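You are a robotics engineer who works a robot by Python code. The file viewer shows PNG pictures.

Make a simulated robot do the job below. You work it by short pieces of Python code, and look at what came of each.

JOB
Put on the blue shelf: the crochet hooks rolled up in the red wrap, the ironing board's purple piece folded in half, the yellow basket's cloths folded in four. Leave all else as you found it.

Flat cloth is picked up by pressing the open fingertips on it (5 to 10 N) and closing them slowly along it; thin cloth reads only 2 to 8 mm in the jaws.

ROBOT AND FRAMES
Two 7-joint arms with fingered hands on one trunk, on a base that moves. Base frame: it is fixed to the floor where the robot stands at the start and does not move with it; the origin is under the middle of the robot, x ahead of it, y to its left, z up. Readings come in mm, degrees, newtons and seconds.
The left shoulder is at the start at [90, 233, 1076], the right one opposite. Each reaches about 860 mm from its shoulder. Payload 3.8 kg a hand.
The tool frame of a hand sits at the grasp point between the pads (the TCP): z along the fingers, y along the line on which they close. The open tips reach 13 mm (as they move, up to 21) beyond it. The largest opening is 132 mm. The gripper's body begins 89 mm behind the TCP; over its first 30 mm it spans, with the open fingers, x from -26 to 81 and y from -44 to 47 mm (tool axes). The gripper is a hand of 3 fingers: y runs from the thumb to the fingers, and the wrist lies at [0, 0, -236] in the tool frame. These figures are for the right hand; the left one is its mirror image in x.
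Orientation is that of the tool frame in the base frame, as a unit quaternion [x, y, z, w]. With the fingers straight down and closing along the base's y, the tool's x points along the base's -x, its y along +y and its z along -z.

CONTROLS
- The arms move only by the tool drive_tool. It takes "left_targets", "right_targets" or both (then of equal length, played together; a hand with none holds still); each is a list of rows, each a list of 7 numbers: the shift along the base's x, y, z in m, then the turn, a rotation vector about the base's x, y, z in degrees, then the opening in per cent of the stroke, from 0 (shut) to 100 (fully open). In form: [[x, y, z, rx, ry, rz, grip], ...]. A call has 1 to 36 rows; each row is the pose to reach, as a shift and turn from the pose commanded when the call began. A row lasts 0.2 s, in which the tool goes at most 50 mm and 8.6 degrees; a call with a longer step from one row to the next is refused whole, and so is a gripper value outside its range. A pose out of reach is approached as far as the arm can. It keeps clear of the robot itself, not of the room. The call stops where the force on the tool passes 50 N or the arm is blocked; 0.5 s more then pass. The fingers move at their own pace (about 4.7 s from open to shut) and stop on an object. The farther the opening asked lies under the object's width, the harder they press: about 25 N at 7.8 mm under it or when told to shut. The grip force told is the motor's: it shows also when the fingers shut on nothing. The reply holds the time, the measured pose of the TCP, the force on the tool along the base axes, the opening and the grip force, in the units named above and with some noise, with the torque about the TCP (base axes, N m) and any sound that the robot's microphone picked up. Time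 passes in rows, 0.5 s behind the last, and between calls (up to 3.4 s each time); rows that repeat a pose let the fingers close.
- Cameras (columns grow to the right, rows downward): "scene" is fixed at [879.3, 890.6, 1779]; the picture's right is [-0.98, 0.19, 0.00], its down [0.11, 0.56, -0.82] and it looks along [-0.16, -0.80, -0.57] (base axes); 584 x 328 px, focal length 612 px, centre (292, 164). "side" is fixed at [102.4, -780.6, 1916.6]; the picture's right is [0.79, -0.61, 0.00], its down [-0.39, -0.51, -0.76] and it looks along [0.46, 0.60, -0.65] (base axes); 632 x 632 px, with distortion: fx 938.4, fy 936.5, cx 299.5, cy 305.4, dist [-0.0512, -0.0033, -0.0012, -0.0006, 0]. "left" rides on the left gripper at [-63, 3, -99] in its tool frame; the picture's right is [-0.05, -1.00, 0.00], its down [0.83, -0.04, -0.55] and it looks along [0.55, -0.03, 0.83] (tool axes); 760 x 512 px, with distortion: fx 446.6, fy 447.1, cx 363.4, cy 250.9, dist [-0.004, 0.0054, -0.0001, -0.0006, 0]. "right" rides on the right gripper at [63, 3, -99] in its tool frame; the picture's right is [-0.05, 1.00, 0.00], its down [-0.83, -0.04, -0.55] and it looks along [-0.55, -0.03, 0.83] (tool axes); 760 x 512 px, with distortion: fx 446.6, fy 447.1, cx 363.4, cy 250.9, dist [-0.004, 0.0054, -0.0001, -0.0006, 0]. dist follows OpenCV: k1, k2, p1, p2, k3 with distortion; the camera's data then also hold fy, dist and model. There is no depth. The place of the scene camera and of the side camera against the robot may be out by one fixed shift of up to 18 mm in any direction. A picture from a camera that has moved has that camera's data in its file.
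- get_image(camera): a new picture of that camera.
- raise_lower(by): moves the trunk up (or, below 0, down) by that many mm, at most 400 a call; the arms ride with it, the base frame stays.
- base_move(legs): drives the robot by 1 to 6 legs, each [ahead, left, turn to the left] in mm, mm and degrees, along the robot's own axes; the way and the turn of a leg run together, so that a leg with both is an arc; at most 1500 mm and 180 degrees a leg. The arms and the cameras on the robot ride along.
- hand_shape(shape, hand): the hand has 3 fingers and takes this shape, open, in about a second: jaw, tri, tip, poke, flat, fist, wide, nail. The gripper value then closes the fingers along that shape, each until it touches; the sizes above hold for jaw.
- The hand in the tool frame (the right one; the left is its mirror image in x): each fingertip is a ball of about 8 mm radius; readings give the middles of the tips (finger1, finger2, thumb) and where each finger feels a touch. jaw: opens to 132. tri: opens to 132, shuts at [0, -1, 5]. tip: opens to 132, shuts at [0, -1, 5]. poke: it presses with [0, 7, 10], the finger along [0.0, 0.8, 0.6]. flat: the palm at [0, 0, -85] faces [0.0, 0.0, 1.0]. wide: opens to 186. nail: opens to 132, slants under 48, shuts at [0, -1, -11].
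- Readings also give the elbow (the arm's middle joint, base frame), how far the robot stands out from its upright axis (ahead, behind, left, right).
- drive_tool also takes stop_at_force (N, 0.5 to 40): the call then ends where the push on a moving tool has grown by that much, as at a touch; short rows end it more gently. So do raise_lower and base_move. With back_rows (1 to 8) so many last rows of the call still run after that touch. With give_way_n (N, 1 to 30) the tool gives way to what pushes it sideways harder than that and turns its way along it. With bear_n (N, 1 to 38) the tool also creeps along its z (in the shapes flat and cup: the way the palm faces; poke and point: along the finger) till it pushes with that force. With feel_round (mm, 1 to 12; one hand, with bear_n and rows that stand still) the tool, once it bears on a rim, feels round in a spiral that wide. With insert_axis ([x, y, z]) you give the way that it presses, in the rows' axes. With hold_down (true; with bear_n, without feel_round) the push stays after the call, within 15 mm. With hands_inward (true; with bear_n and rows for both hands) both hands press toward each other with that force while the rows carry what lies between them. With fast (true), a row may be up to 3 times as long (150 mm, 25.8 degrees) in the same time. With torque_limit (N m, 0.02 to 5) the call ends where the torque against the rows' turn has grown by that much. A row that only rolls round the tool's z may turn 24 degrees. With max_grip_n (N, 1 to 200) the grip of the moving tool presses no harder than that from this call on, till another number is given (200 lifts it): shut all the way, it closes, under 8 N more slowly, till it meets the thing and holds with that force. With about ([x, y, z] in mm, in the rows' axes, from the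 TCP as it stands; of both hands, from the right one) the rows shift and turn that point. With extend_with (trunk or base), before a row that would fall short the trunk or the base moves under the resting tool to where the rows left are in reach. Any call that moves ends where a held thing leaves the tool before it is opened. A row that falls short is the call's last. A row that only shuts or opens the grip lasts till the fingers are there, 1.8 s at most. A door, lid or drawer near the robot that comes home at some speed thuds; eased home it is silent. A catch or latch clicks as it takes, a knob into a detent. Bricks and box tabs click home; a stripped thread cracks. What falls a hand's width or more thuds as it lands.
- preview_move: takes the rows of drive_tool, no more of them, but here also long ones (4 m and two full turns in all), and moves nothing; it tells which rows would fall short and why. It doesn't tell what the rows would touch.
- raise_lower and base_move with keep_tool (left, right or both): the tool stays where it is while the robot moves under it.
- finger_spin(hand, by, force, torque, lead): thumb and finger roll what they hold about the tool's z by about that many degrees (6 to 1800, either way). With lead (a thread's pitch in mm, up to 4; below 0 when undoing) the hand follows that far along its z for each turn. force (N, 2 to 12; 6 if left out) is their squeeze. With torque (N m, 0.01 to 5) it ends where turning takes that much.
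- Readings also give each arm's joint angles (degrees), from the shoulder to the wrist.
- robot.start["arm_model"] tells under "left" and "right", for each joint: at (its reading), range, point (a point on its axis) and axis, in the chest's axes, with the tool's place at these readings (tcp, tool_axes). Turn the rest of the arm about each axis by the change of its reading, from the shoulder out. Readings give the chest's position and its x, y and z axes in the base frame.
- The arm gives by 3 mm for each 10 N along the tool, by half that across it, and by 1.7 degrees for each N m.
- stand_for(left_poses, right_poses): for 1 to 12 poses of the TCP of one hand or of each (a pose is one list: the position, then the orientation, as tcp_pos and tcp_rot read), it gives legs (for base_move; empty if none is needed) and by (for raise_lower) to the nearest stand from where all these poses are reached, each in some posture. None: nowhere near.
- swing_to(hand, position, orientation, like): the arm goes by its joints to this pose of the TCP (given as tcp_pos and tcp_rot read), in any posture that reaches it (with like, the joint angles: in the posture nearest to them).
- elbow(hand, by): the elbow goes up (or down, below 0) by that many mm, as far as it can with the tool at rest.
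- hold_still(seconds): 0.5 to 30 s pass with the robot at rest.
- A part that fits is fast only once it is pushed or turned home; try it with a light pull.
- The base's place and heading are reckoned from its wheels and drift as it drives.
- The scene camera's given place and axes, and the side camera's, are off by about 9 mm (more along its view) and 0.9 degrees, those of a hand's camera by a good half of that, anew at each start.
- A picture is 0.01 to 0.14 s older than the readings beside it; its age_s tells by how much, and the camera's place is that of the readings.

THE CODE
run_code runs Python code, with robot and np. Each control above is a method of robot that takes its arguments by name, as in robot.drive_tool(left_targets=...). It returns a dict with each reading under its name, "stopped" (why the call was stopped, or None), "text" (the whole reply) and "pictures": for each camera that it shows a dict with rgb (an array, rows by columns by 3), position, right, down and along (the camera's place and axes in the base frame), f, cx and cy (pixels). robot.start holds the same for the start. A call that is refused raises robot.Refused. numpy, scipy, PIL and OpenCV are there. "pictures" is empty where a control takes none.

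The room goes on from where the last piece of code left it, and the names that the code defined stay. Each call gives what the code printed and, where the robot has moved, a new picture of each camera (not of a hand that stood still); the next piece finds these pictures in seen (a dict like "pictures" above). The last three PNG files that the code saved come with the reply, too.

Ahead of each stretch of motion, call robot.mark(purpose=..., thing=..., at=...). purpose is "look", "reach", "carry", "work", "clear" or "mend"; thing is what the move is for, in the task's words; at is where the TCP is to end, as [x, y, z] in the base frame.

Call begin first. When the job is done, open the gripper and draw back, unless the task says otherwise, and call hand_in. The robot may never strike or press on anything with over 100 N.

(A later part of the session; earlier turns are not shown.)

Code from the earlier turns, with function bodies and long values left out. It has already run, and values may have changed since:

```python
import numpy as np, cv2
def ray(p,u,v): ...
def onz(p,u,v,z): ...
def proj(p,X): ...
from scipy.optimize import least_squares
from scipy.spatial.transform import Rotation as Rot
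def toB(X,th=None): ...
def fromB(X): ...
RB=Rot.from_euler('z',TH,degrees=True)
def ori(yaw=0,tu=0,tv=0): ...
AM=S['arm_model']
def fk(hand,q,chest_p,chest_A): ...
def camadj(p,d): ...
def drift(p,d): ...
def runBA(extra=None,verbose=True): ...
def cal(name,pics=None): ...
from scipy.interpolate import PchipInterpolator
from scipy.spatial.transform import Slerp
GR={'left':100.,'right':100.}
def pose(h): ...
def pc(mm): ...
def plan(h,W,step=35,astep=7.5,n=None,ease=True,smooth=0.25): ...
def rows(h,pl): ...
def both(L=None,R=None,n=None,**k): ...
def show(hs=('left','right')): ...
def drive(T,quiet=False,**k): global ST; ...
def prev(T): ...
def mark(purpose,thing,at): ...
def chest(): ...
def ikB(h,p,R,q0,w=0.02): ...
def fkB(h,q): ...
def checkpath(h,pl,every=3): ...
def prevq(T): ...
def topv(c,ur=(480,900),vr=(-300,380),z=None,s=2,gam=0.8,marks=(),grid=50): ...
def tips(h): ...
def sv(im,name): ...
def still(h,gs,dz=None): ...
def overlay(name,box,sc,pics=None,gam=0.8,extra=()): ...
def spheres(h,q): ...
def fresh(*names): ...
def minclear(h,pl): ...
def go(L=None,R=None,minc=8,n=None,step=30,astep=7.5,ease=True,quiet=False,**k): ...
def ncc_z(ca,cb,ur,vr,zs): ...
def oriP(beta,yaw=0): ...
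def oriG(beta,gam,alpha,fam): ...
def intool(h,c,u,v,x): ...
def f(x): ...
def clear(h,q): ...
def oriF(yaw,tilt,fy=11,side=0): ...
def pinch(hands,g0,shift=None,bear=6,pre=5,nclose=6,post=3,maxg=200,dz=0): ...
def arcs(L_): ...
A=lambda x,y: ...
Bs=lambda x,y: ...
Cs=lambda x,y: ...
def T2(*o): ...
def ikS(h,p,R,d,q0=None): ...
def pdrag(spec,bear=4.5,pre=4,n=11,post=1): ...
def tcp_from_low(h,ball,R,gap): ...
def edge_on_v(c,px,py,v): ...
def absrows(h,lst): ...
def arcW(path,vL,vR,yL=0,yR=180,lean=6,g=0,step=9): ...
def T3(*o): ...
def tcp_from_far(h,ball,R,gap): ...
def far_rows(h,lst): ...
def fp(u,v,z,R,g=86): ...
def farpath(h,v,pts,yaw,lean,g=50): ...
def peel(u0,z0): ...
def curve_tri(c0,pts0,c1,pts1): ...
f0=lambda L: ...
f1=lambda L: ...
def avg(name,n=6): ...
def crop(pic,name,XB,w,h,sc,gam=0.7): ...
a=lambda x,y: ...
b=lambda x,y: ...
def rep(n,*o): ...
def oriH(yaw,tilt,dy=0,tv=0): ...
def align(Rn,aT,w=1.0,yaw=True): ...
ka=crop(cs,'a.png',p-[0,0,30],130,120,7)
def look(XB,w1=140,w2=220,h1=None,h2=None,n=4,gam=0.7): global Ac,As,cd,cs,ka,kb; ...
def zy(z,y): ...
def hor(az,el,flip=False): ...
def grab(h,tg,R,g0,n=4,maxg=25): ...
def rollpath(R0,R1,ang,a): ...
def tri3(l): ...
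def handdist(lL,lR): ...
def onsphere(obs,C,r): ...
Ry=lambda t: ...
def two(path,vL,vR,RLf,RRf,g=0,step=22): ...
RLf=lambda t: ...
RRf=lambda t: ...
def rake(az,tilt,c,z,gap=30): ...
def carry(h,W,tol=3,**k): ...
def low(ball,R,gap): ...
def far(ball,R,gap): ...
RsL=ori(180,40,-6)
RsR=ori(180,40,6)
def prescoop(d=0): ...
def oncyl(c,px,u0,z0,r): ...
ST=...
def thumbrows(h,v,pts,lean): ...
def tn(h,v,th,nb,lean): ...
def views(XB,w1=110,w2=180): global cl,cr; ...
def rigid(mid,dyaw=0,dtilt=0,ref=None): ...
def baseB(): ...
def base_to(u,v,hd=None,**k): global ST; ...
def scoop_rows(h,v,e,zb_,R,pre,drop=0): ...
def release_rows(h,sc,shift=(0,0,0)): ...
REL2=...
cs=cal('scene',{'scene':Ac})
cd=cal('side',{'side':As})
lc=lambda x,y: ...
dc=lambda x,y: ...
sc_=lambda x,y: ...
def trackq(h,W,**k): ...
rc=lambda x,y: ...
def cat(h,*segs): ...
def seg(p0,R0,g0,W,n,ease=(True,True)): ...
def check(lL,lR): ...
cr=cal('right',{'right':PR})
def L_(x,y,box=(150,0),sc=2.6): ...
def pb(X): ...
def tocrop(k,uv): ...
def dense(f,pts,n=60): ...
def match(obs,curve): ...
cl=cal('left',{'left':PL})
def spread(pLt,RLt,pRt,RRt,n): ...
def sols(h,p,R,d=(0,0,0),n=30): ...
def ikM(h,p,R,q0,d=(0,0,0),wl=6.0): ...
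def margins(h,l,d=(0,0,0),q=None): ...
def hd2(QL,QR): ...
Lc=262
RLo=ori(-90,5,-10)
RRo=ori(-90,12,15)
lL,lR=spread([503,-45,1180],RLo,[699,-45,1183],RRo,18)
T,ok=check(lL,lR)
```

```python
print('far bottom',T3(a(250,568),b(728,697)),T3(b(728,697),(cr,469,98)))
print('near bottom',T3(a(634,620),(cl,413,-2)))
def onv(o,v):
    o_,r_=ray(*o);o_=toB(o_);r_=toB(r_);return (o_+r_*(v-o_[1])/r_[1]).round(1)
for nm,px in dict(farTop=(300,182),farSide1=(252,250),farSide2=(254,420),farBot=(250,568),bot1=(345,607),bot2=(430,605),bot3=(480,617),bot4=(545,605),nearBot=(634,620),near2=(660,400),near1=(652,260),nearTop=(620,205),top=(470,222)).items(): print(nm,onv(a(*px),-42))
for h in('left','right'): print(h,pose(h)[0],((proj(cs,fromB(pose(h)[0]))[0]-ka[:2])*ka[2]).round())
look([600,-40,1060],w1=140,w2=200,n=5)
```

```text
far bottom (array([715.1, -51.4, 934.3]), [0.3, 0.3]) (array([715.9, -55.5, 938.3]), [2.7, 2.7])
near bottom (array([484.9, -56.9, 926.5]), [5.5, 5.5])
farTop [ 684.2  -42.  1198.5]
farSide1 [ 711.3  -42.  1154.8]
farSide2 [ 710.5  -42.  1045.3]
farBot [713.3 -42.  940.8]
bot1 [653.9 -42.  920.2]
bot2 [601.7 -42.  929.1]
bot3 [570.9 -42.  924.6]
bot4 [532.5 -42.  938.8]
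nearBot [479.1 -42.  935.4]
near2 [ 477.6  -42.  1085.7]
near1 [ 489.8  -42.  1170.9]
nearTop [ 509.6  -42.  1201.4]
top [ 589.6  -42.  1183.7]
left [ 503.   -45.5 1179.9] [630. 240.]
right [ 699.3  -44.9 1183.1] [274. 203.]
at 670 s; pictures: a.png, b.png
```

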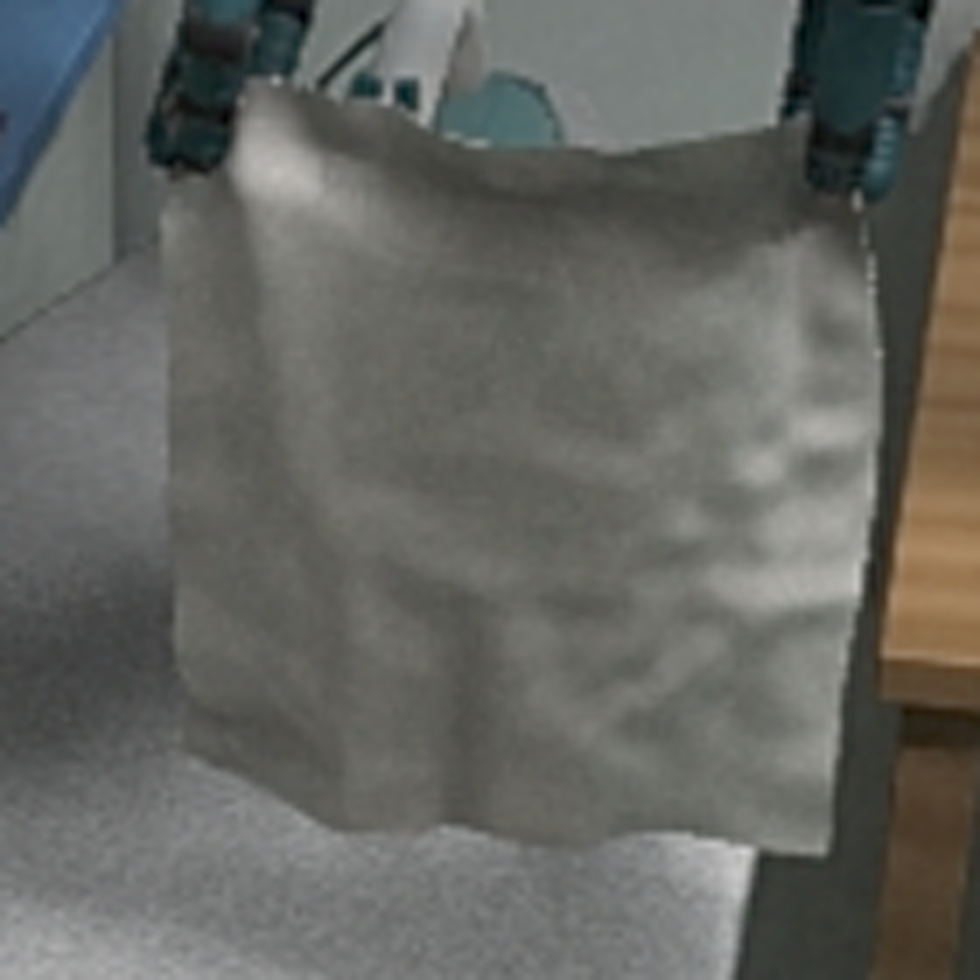

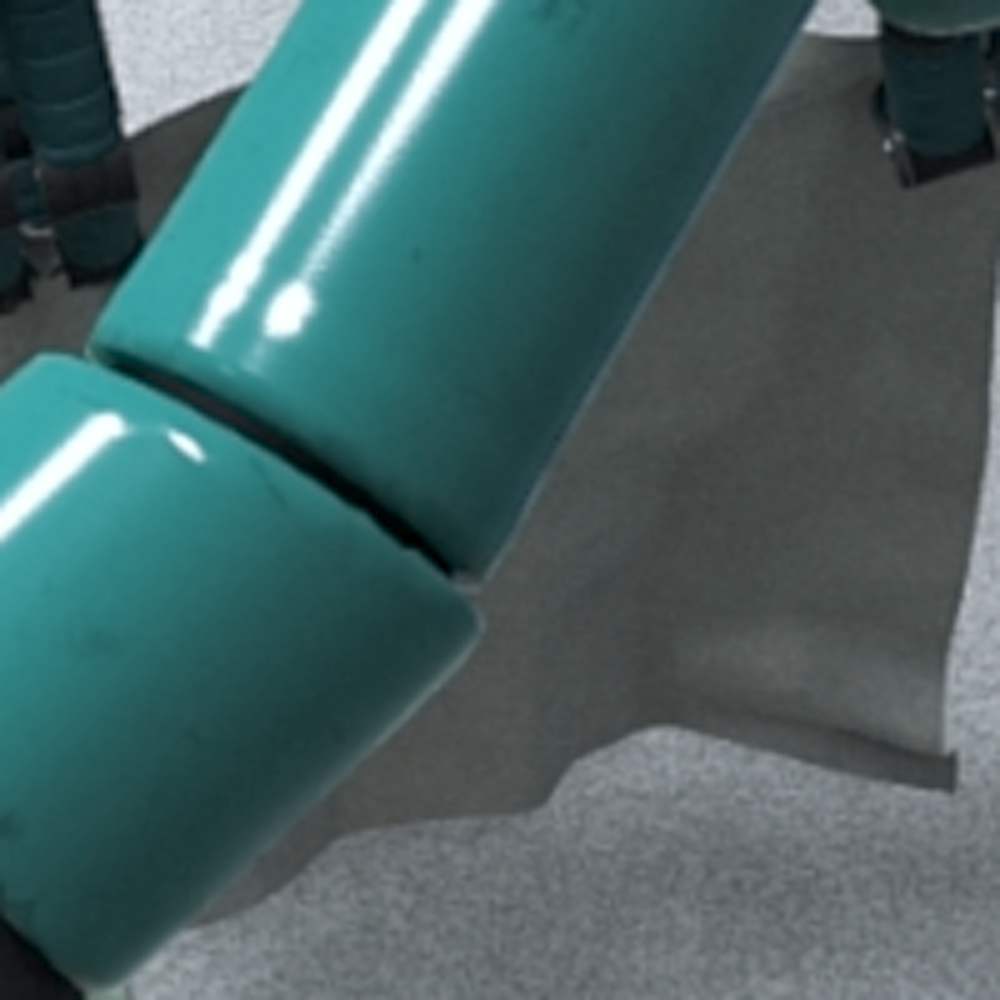

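```python
def optL(keys,uL=504,uR=706,zL=877,zR=882,tuR=15,tuL=4):
    WL=[(np.array([uL,v,zL+H]),ori(-90,tuL,tl),0) for v,H,tl,tr in keys]
    WR=[(np.array([uR,v,zR+H]),ori(-90,tuR,tr),0) for v,H,tl,tr in keys]
    return WL,WR
def pairpath(WL,WR,n,ease=(True,True)):
    """both hands through their waypoints on one common clock"""
    pL,RL_=pose('left');pR,RR_=pose('right')
    PL_=np.array([pL]+[w[0] for w in WL],float);PR_=np.array([pR]+[w[0] for w in WR],float)
    RsL_=Rot.concatenate([RL_]+[w[1] for w in WL]);RsR_=Rot.concatenate([RR_]+[w[1] for w in WR])
    GL=[GR['left']]+[w[2] for w in WL];GRr=[GR['right']]+[w[2] for w in WR]
    dt=[max(np.linalg.norm(PL_[i+1]-PL_[i])/25,np.linalg.norm(PR_[i+1]-PR_[i])/25,np.degrees((RsL_[i+1]*RsL_[i].inv()).magnitude())/6.5,np.degrees((RsR_[i+1]*RsR_[i].inv()).magnitude())/6.5,0.05) for i in range(len(WL))]
    Tt=np.r_[0,np.cumsum(dt)];vv=np.ones(n)
    if ease[0]: vv[0]=.45;vv[1]=.85
    if ease[1]: vv[-1]=.45;vv[-2]=.85
    t=np.clip(np.cumsum(vv)/vv.sum()*Tt[-1],0,Tt[-1]);out=[]
    for P,Rs,G in((PL_,RsL_,GL),(PR_,RsR_,GRr)):
        lin=np.stack([np.interp(t,Tt,P[:,i]) for i in range(3)],1)
        pp=lin if len(P)<3 else 0.4*lin+0.6*PchipInterpolator(Tt,P)(t)
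        rr=Slerp(Tt,Rs)(t);gg=np.interp(t,Tt,G);out.append([(pp[i],rr[i],gg[i]) for i in range(n)])
    return out
WL,WR=optL([(-22,260,-8,16),(8,242,-5,18),(38,221,0,21),(122,132,14,28)])
lL,lR=pairpath(WL,WR,19)
T,ok=check(lL,lR)
if ok:
    mark('work','light grey cloth',[605,122,1014])
    r=drive(T)
    views([600,40,920],200,300)
```

```text
left 19 step 14 turn 1.9 clear ((242, 'fing', 'bshelf', 17), 0.0)
right 19 step 14 turn 1.1 clear ((20, 'cam', 'blue', 17), 0.0)
hands 74 [ 148.   42. -136.  111.  125.  -56.  -25.] [100.  14. -61.  46. -94.  66. -40.]
every row is in reach
t 674.3 stopped: None
left B [ 504.7  121.9 1009.4] z [0.07, 0.24, -0.97] y [0.01, -0.97, -0.24] F [-1.2  0.7 -0.1] gap 0.0 grip 25.2 
   q [140.5, 46.3, -126.4, 111.0, 117.4, -63.4, -20.3] elbow [ 360.2  274.  1407. ] tips [[-12.5, 3.9, 6.3], [12.2, 3.9, 5.0], [-0.4, 1.8, 1.7]]
right B [ 706.1  122.1 1013.5] z [0.24, 0.46, -0.85] y [0.07, -0.89, -0.46] F [-0.7  0.9 -0.1] gap 0.0 grip 24.9 
   q [100.0, 13.3, -61.2, 44.6, -93.0, 66.2, -41.5] elbow [ 434.8 -194.4 1184. ] tips [[12.0, 1.5, 5.4], [-12.5, 5.2, 6.8], [0.1, 1.2, 2.3]]
  > left joints allow a turn about the tool's z of: [160.0, -200.0]
  > right joints allow a turn about the tool's z of: [210.0, -130.0]
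at 674 s; pictures: scene, right, left, side, a.png, b.png, c.png
```

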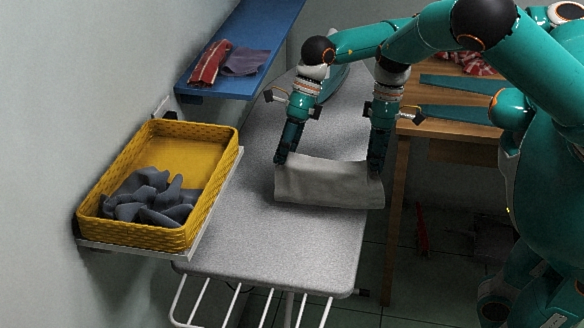

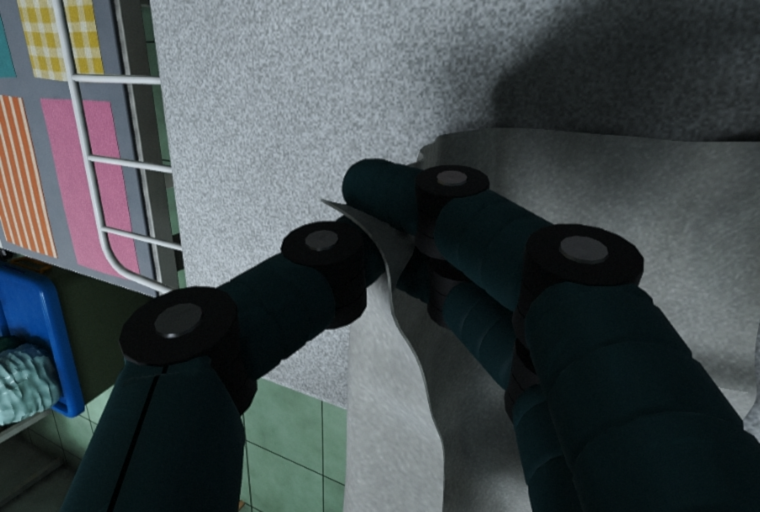

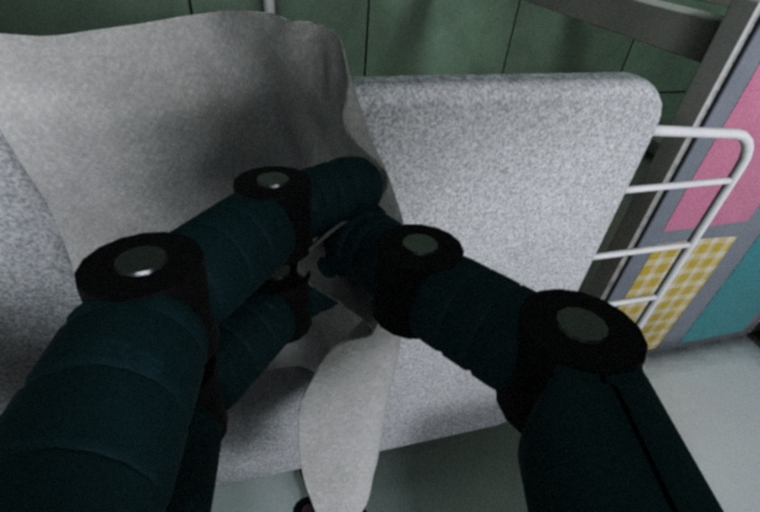

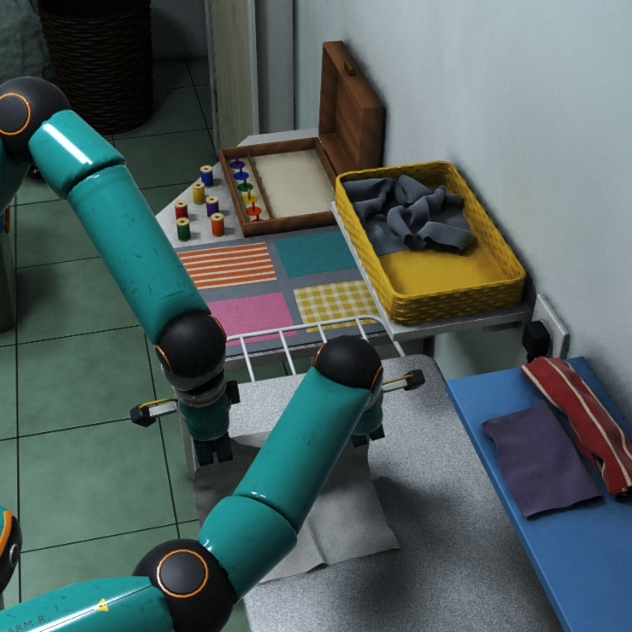

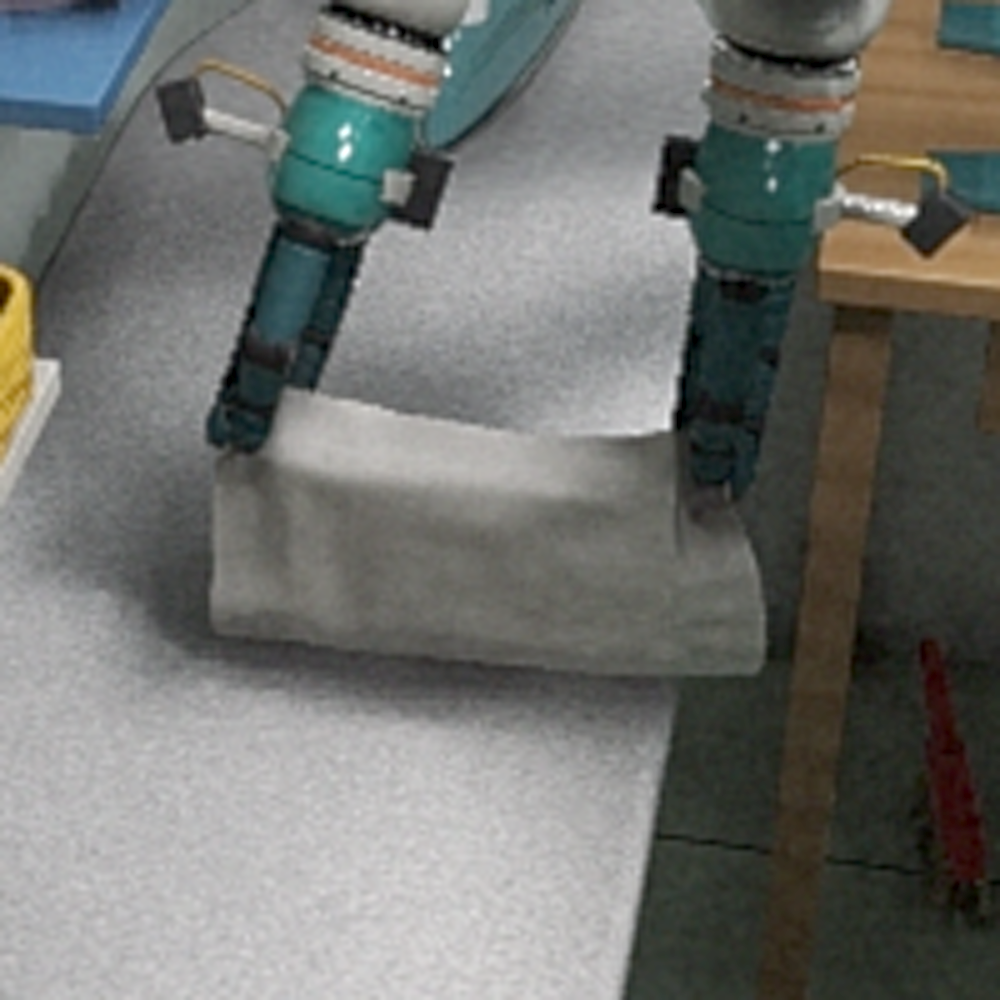

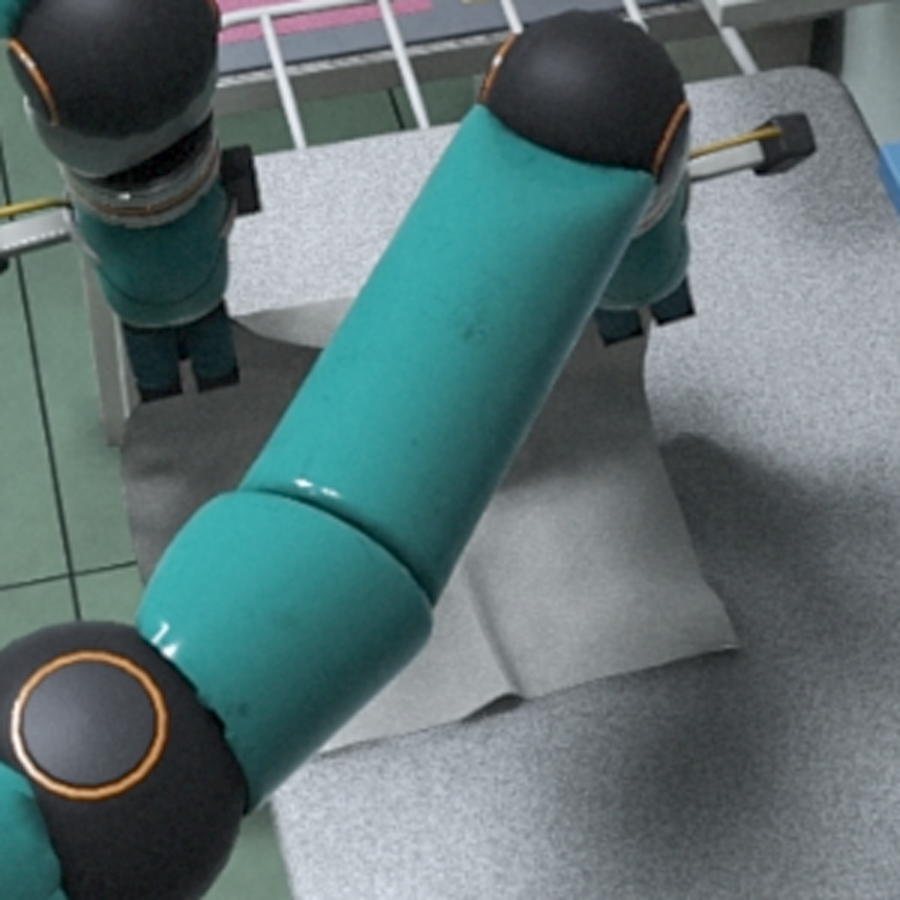

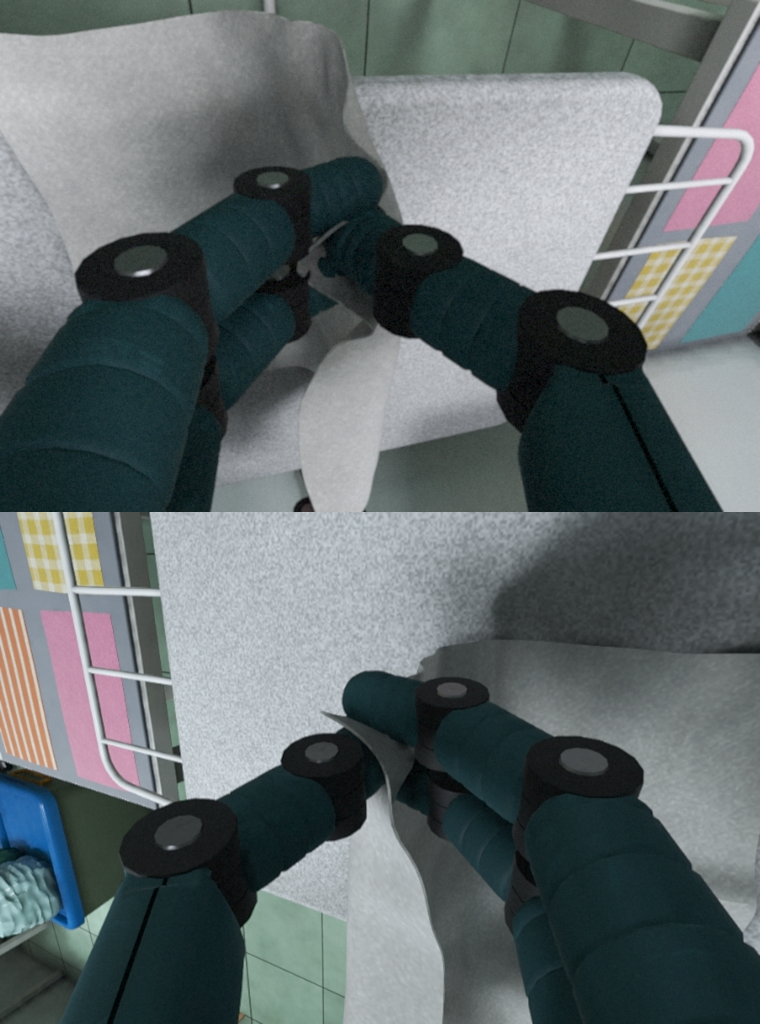

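```python
def oz(o,z): return toB(onz(*o,z)).round(1)
print('side',[oz(b(*p),886).tolist() for p in((737,648),(640,668),(520,699),(420,728),(320,755),(700,560),(660,450))])
print('left',[oz((cl,*p),878).tolist() for p in((0,130),(35,190),(70,260),(0,35),(100,32),(200,15),(270,14),(360,77),(600,73))])
print('right',[oz((cr,*p),885).tolist() for p in((759,142),(650,138),(500,128),(758,330),(755,405),(250,378),(345,408))])
im=np.concatenate([topv(cl,(440,760),(-80,180),z=878,s=1.6),topv(cr,(440,760),(-80,180),z=885,s=1.6),topv(cd,(440,760),(-80,180),z=886,s=1.6)],1);sv(im,'d.png')
```

```text
side [[719.5, 7.1, 886.0], [675.8, 7.1, 886.0], [621.7, 3.9, 886.0], [577.1, -0.2, 886.0], [533.5, -3.4, 886.0], [717.9, 55.7, 886.0], [718.7, 119.7, 886.0]]
left [[524.9, -9.3, 878.0], [555.5, -6.3, 878.0], [599.3, -4.7, 878.0], [486.3, 5.5, 878.0], [485.0, 41.7, 878.0], [478.2, 82.1, 878.0], [477.4, 111.5, 878.0], [505.1, 153.7, 878.0], [505.5, 295.4, 878.0]]
right [[724.6, 19.3, 885.0], [724.0, 55.3, 885.0], [725.0, 117.7, 885.0], [647.4, 0.3, 885.0], [611.6, -7.6, 885.0], [521.0, 292.5, 885.0], [526.4, 204.0, 885.0]]
at 674 s; pictures: d.png
```

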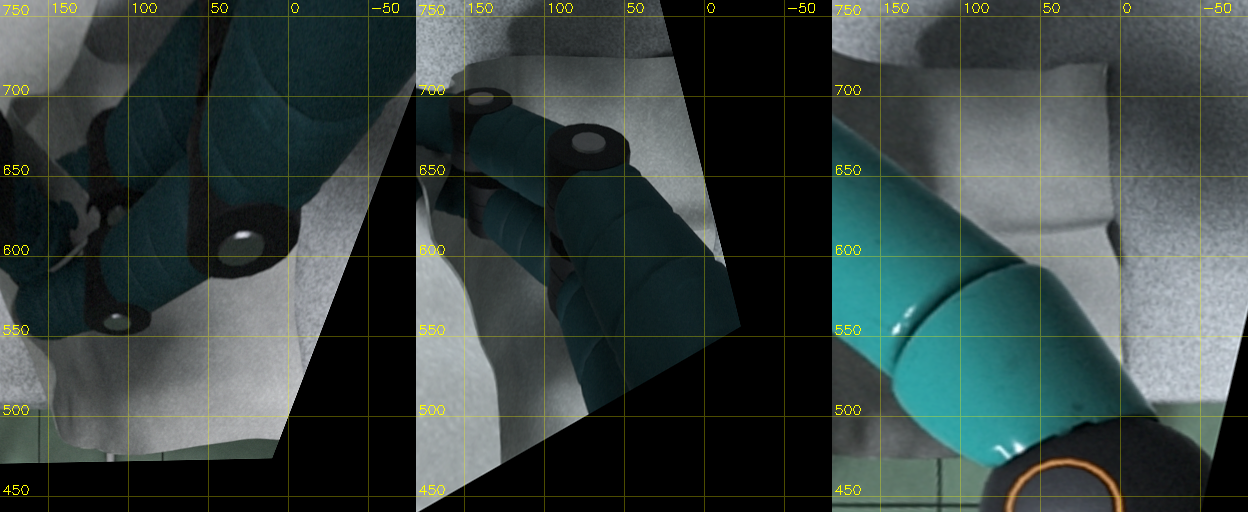

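```python
keys=[(94,114,18,29),(62,82,23,30),(35,46,27,30),(19,23,29,30)]
WL,WR=optL(keys,uL=500,uR=709)
for i,w in enumerate(WL): w[0][1]-=5*(i+1)/4
for i,w in enumerate(WR): w[0][1]+=5*(i+1)/4
lL,lR=pairpath(WL,WR,13)
T,ok=check(lL,lR)
if ok:
    mark('work','light grey cloth',[605,19,905])
    r=drive(T)
    views([600,50,900],150,260)
```

```text
left 13 step 13 turn 1.5 clear ((234, 'fore', 'iron', 12), 0.0)
right 13 step 13 turn 0.5 clear ((17, 'cam', 'blue', 2), 0.0)
hands 27 [ 129.   12. -125.   88.  120.  -70.   -9.] [ 83.  27. -63.  61. -95.  58. -45.]
every row is in reach
t 677.5 stopped: None
left B [499.7  14.4 899.7] z [0.07, 0.48, -0.87] y [0.01, -0.87, -0.49] F [-0.6  0.5 -0.3] gap 0.0 grip 25.1 
   q [129.4, 12.4, -124.0, 88.6, 118.6, -70.6, -8.6] elbow [ 405.9  102.8 1311. ] tips [[-12.5, 3.9, 6.3], [12.2, 3.9, 5.0], [-0.4, 1.8, 1.7]]
right B [709.   24.6 905.6] z [0.25, 0.5, -0.83] y [0.07, -0.87, -0.5] F [-1.5  0.9  0. ] gap 0.0 grip 25.6 
   q [84.0, 27.4, -62.8, 62.2, -95.7, 57.2, -43.7] elbow [ 432.3 -298.4 1111.1] tips [[12.0, 1.5, 5.4], [-12.5, 5.2, 6.8], [0.1, 1.2, 2.3]]
  > left joints allow a turn about the tool's z of: [170.0, -200.0]
  > right joints allow a turn about the tool's z of: [220.0, -120.0]
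at 678 s; pictures: scene, right, left, side, a.png, b.png, c.png
```

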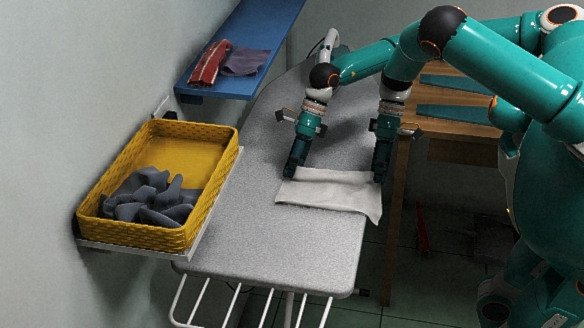

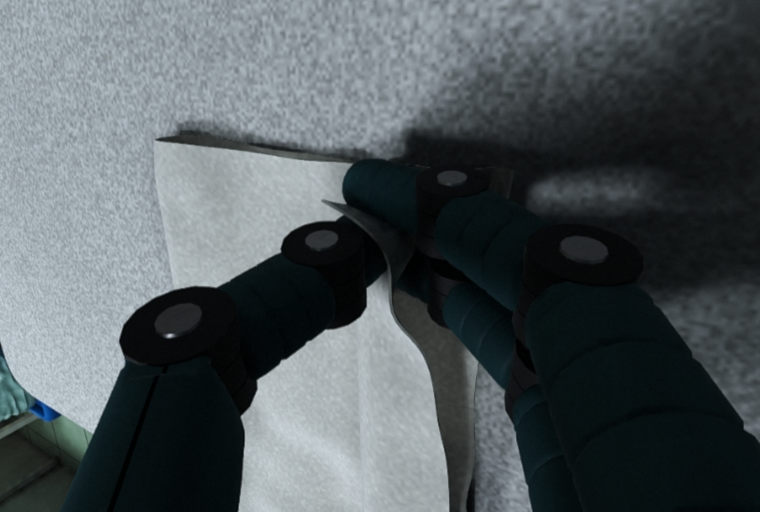

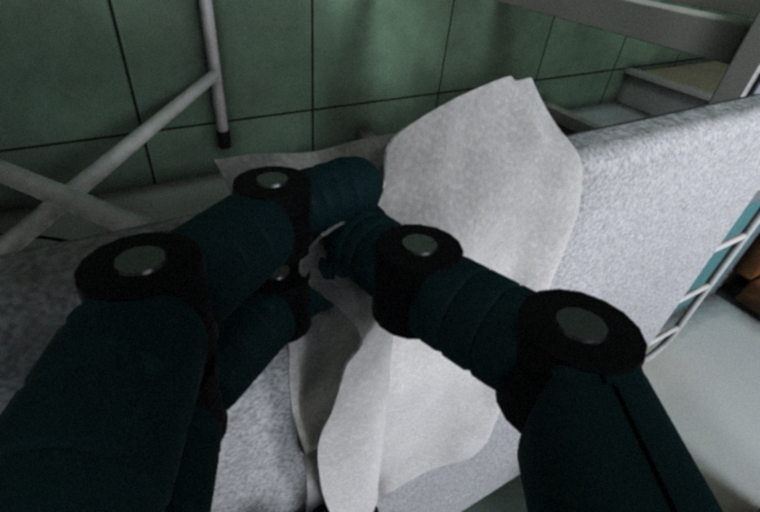

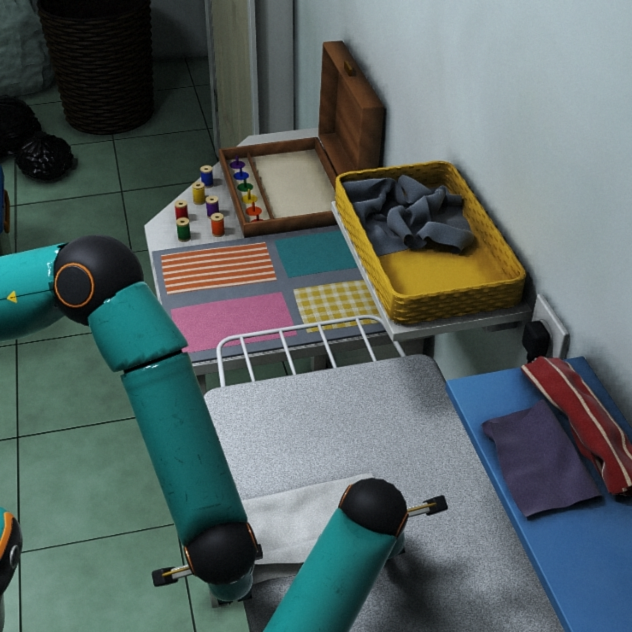

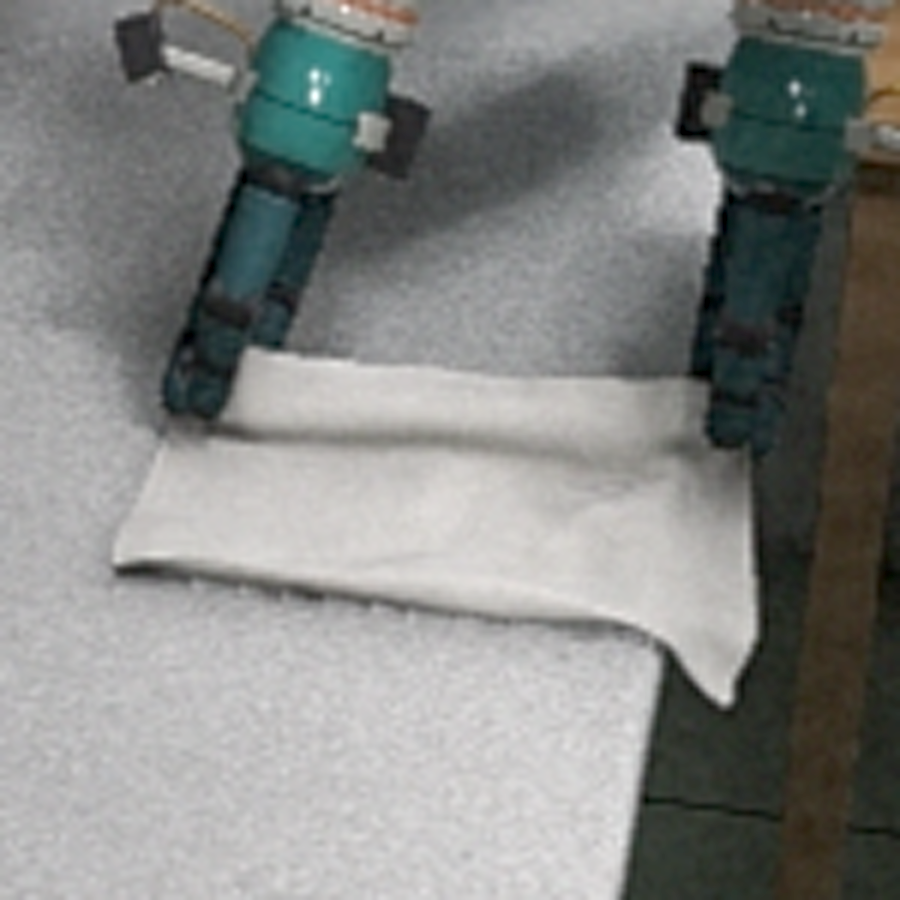

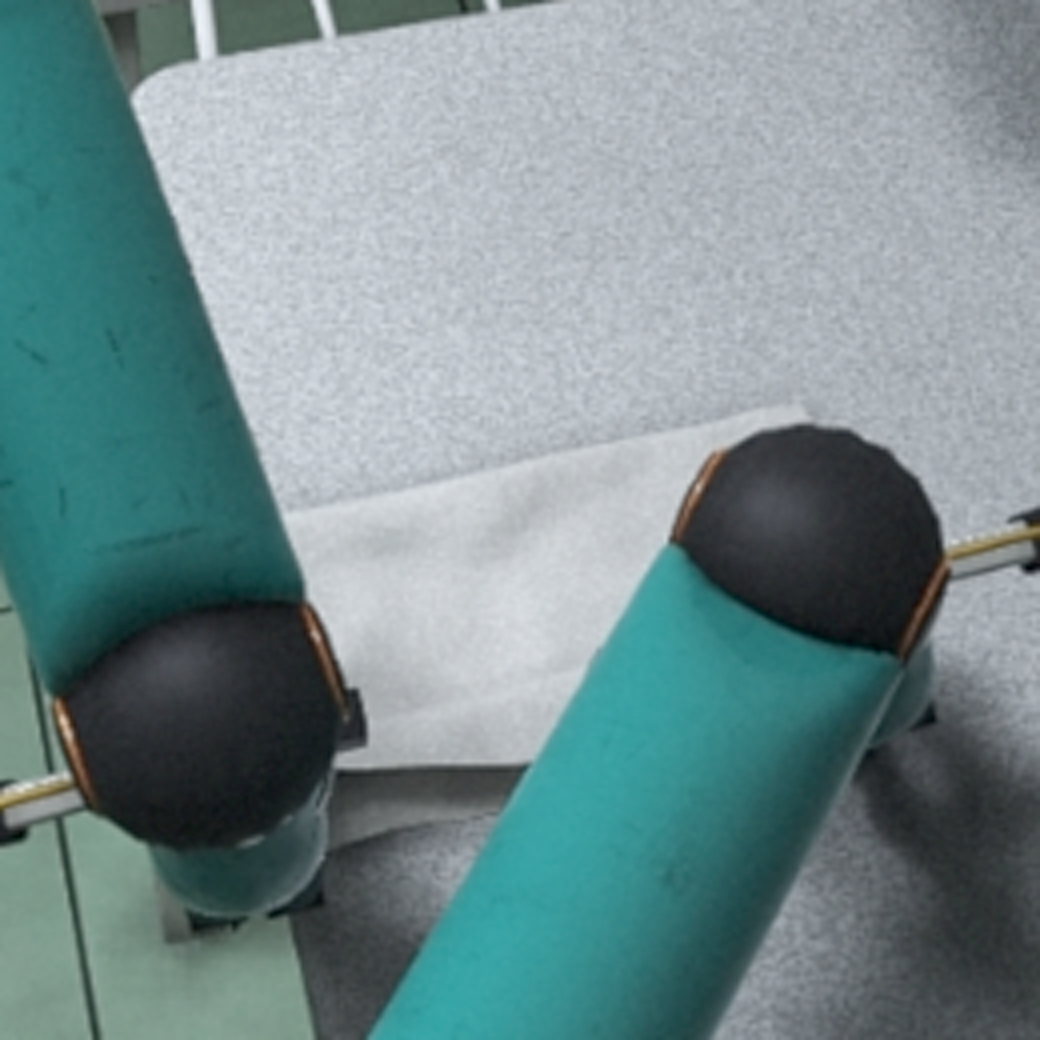

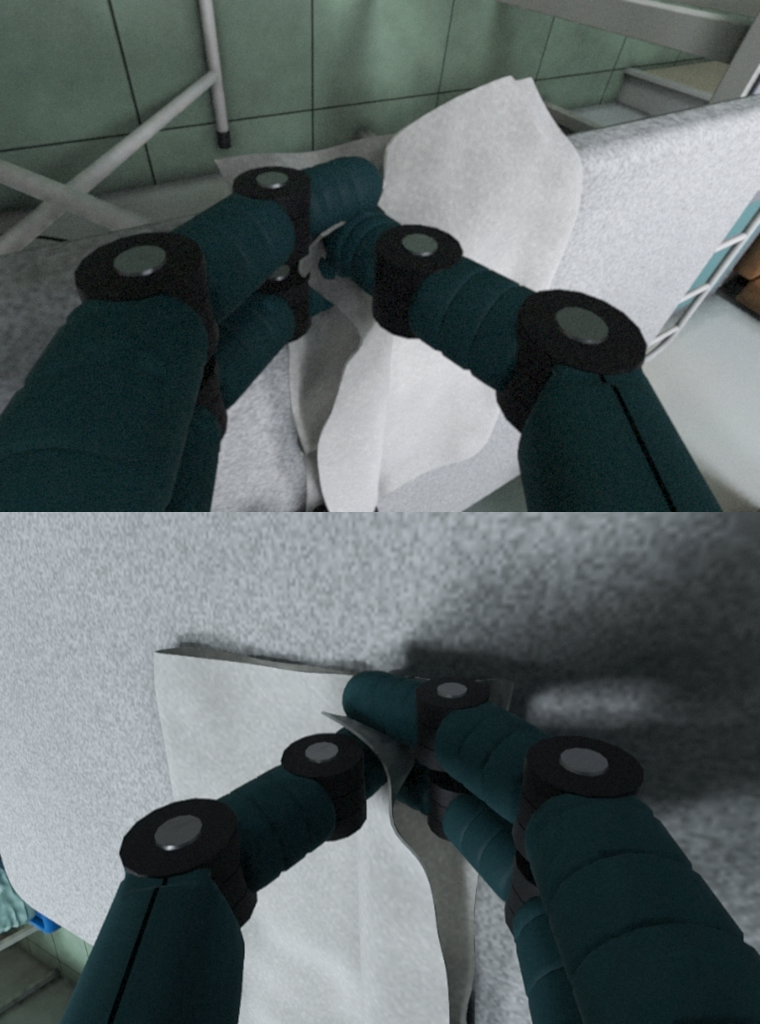

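```python
print('droop corner',T3(a(727,708),(cl,520,78)))
cL=dense(lambda x,y:(cl,x,y),[(385,150),(410,125),(450,100),(510,76)],60)
print('near edge top layer');match([a(752,480),a(755,560),a(760,630),a(742,670)],cL)
cT=dense(b,[(340,770),(430,768),(530,764)],60)
print('top edge');match([a(620,378),a(560,377),a(500,375)],cT)
print('lower edge side',[oz(b(*p),886).tolist() for p in((330,850),(400,828),(480,815))])
print('fold side',[oz(b(*p),890).tolist() for p in((290,512),(450,475),(650,432),(800,405))])
print('lower L',[oz((cl,*p),878).tolist() for p in((215,160),(290,350),(297,420),(305,452))])
print('R',[oz((cr,*p),886).tolist() for p in((513,170),(476,380),(472,480),(156,140),(250,152),(345,162))])
```

```text
droop corner (array([484.6, 116.6, 847.2]), [1.3, 1.3])
near edge top layer
(array([485.4,  26.8, 886.8]), 0.4, 0)
(array([480.4,  58.1, 872.6]), 0.1, 32)
(array([476.1,  90.4, 865.5]), 1.4, 59)
(array([480.7, 102.4, 854.6]), 1.1, 59)
top edge
(array([541.6,   5.4, 912.6]), 0.0, 10)
(array([565.6,   3.5, 908.2]), 0.1, 34)
(array([589.3,   1.8, 904.3]), 0.2, 57)
lower edge side [[525.7, -2.8, 886.0], [548.7, -0.1, 886.0], [574.3, -1.2, 886.0]]
fold side [[538.1, 127.5, 890.0], [594.2, 130.4, 890.0], [665.5, 132.7, 890.0], [719.3, 132.1, 890.0]]
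lower L [[483.8, -16.0, 878.0], [562.3, -0.3, 878.0], [608.7, 0.9, 878.0], [638.1, 3.9, 878.0]]
R [[725.7, -5.8, 886.0], [661.8, -2.6, 886.0], [623.7, -5.0, 886.0], [724.5, 133.9, 886.0], [723.5, 83.5, 886.0], [723.4, 44.4, 886.0]]
at 678 s; pictures: none, as the robot has not moved
```

```python
def release_dir(h,sc,back):
    """fingers slip off along 'back' (unit, level) and up"""
    p0,R=pose(h);ball=p0+R.apply([0,8.5,4.5]);back=np.array(back,float)
    return [(ball-back*du+[0,0,dz]-R.apply([0,g/2+8.5,4.5]),R,pc(c)) for du,dz,g,c in sc]
rL=release_dir('left',REL2,[0,-1,0]);rR=release_dir('right',REL2,[0,-1,0])
hovL=low([462,108,925],RsL,81);hovR=low([464,18,932],RsR,81)
print(rL[-1][0],rR[-1][0],hovL,hovR)
n2=20
sL=rL+seg(rL[-1][0],rL[-1][1],rL[-1][2],[([492,25,985],ori(-125,18,14),pc(65)),([490,100,985],ori(-170,33,-3),pc(81)),(hovL,RsL,pc(81))],15,ease=(False,True))
sL+= [sL[-1]]*(n2-15)
sR=rR+seg(rR[-1][0],rR[-1][1],rR[-1][2],[([665,-55,990],ori(-110,22,24),pc(60)),([560,-25,992],ori(-155,33,12),pc(78)),(hovR,RsR,pc(81))],n2,ease=(False,True))
T,ok=check(sL,sR);print(handdist(sL,sR)[0])
```

```text
[499.3 -17.8 965.8] [707.4  -7.8 972. ] [496.7 110.2 959.9] [498.7  15.8 966.9]
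left 32 step 14 turn 6.6 clear ((235, 'fore', 'iron', 0), 11.4)
right 32 step 18 turn 4.5 clear ((28, 'cam', 'blue', 11), 0.0)
hands 29 [ 144.   41. -145.  142.   29.  -48.  -25.] [  81.   25.  -66.  124. -144.  108.  100.]
every row is in reach
[29, 29, 29, 29, 29, 30, 30, 30, 30, 30, 30, 29, 50, 69, 85, 96, 100, 104, 108, 112, 114, 112, 111, 110, 107, 99, 92, 83, 74, 64, 56, 52]
at 678 s; pictures: scene, side
```

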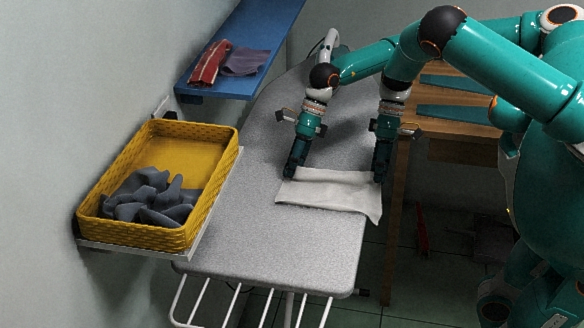

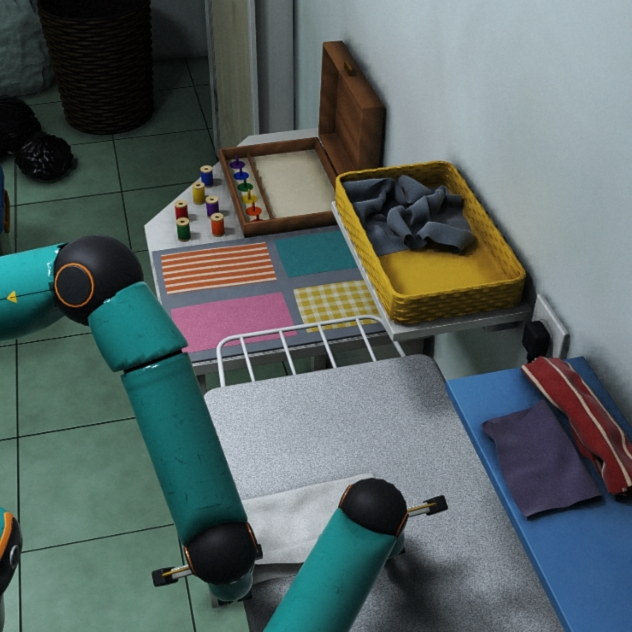

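```python
mark('reach','light grey cloth',[497,63,962])
r=drive(T)
views([560,60,880],130,240)
```

```text
t 684.7 stopped: None
left B [498.5 109.4 959.5] z [0.64, -0.09, -0.76] y [-0.77, -0.04, -0.64] F [-2.9  1.9  0.9] gap 78.6 grip 0.1 
   q [145.2, 40.0, -146.5, 143.9, 26.5, -49.0, -20.6] elbow [ 357.4  243.1 1416.9] tips [[-12.5, 47.6, 4.8], [12.1, 47.2, 4.9], [-0.8, -49.9, 4.0]]
right B [498.2  14.9 966.6] z [0.64, 0.1, -0.76] y [-0.76, 0.04, -0.64] F [-0.4  1.  -0.1] gap 78.6 grip 0.0 
   q [89.3, 28.2, -73.5, 124.9, -138.2, 101.5, 108.2] elbow [ 437.5 -292.6 1136.1] tips [[12.2, 47.3, 4.7], [-12.3, 47.9, 5.2], [-0.5, -48.9, 4.2]]
  > left joints allow a turn about the tool's z of: [0.0, 0.0]
  > right joints allow a turn about the tool's z of: [80.0, -360.0]
at 685 s; pictures: scene, right, left, side, a.png, b.png, c.png
```

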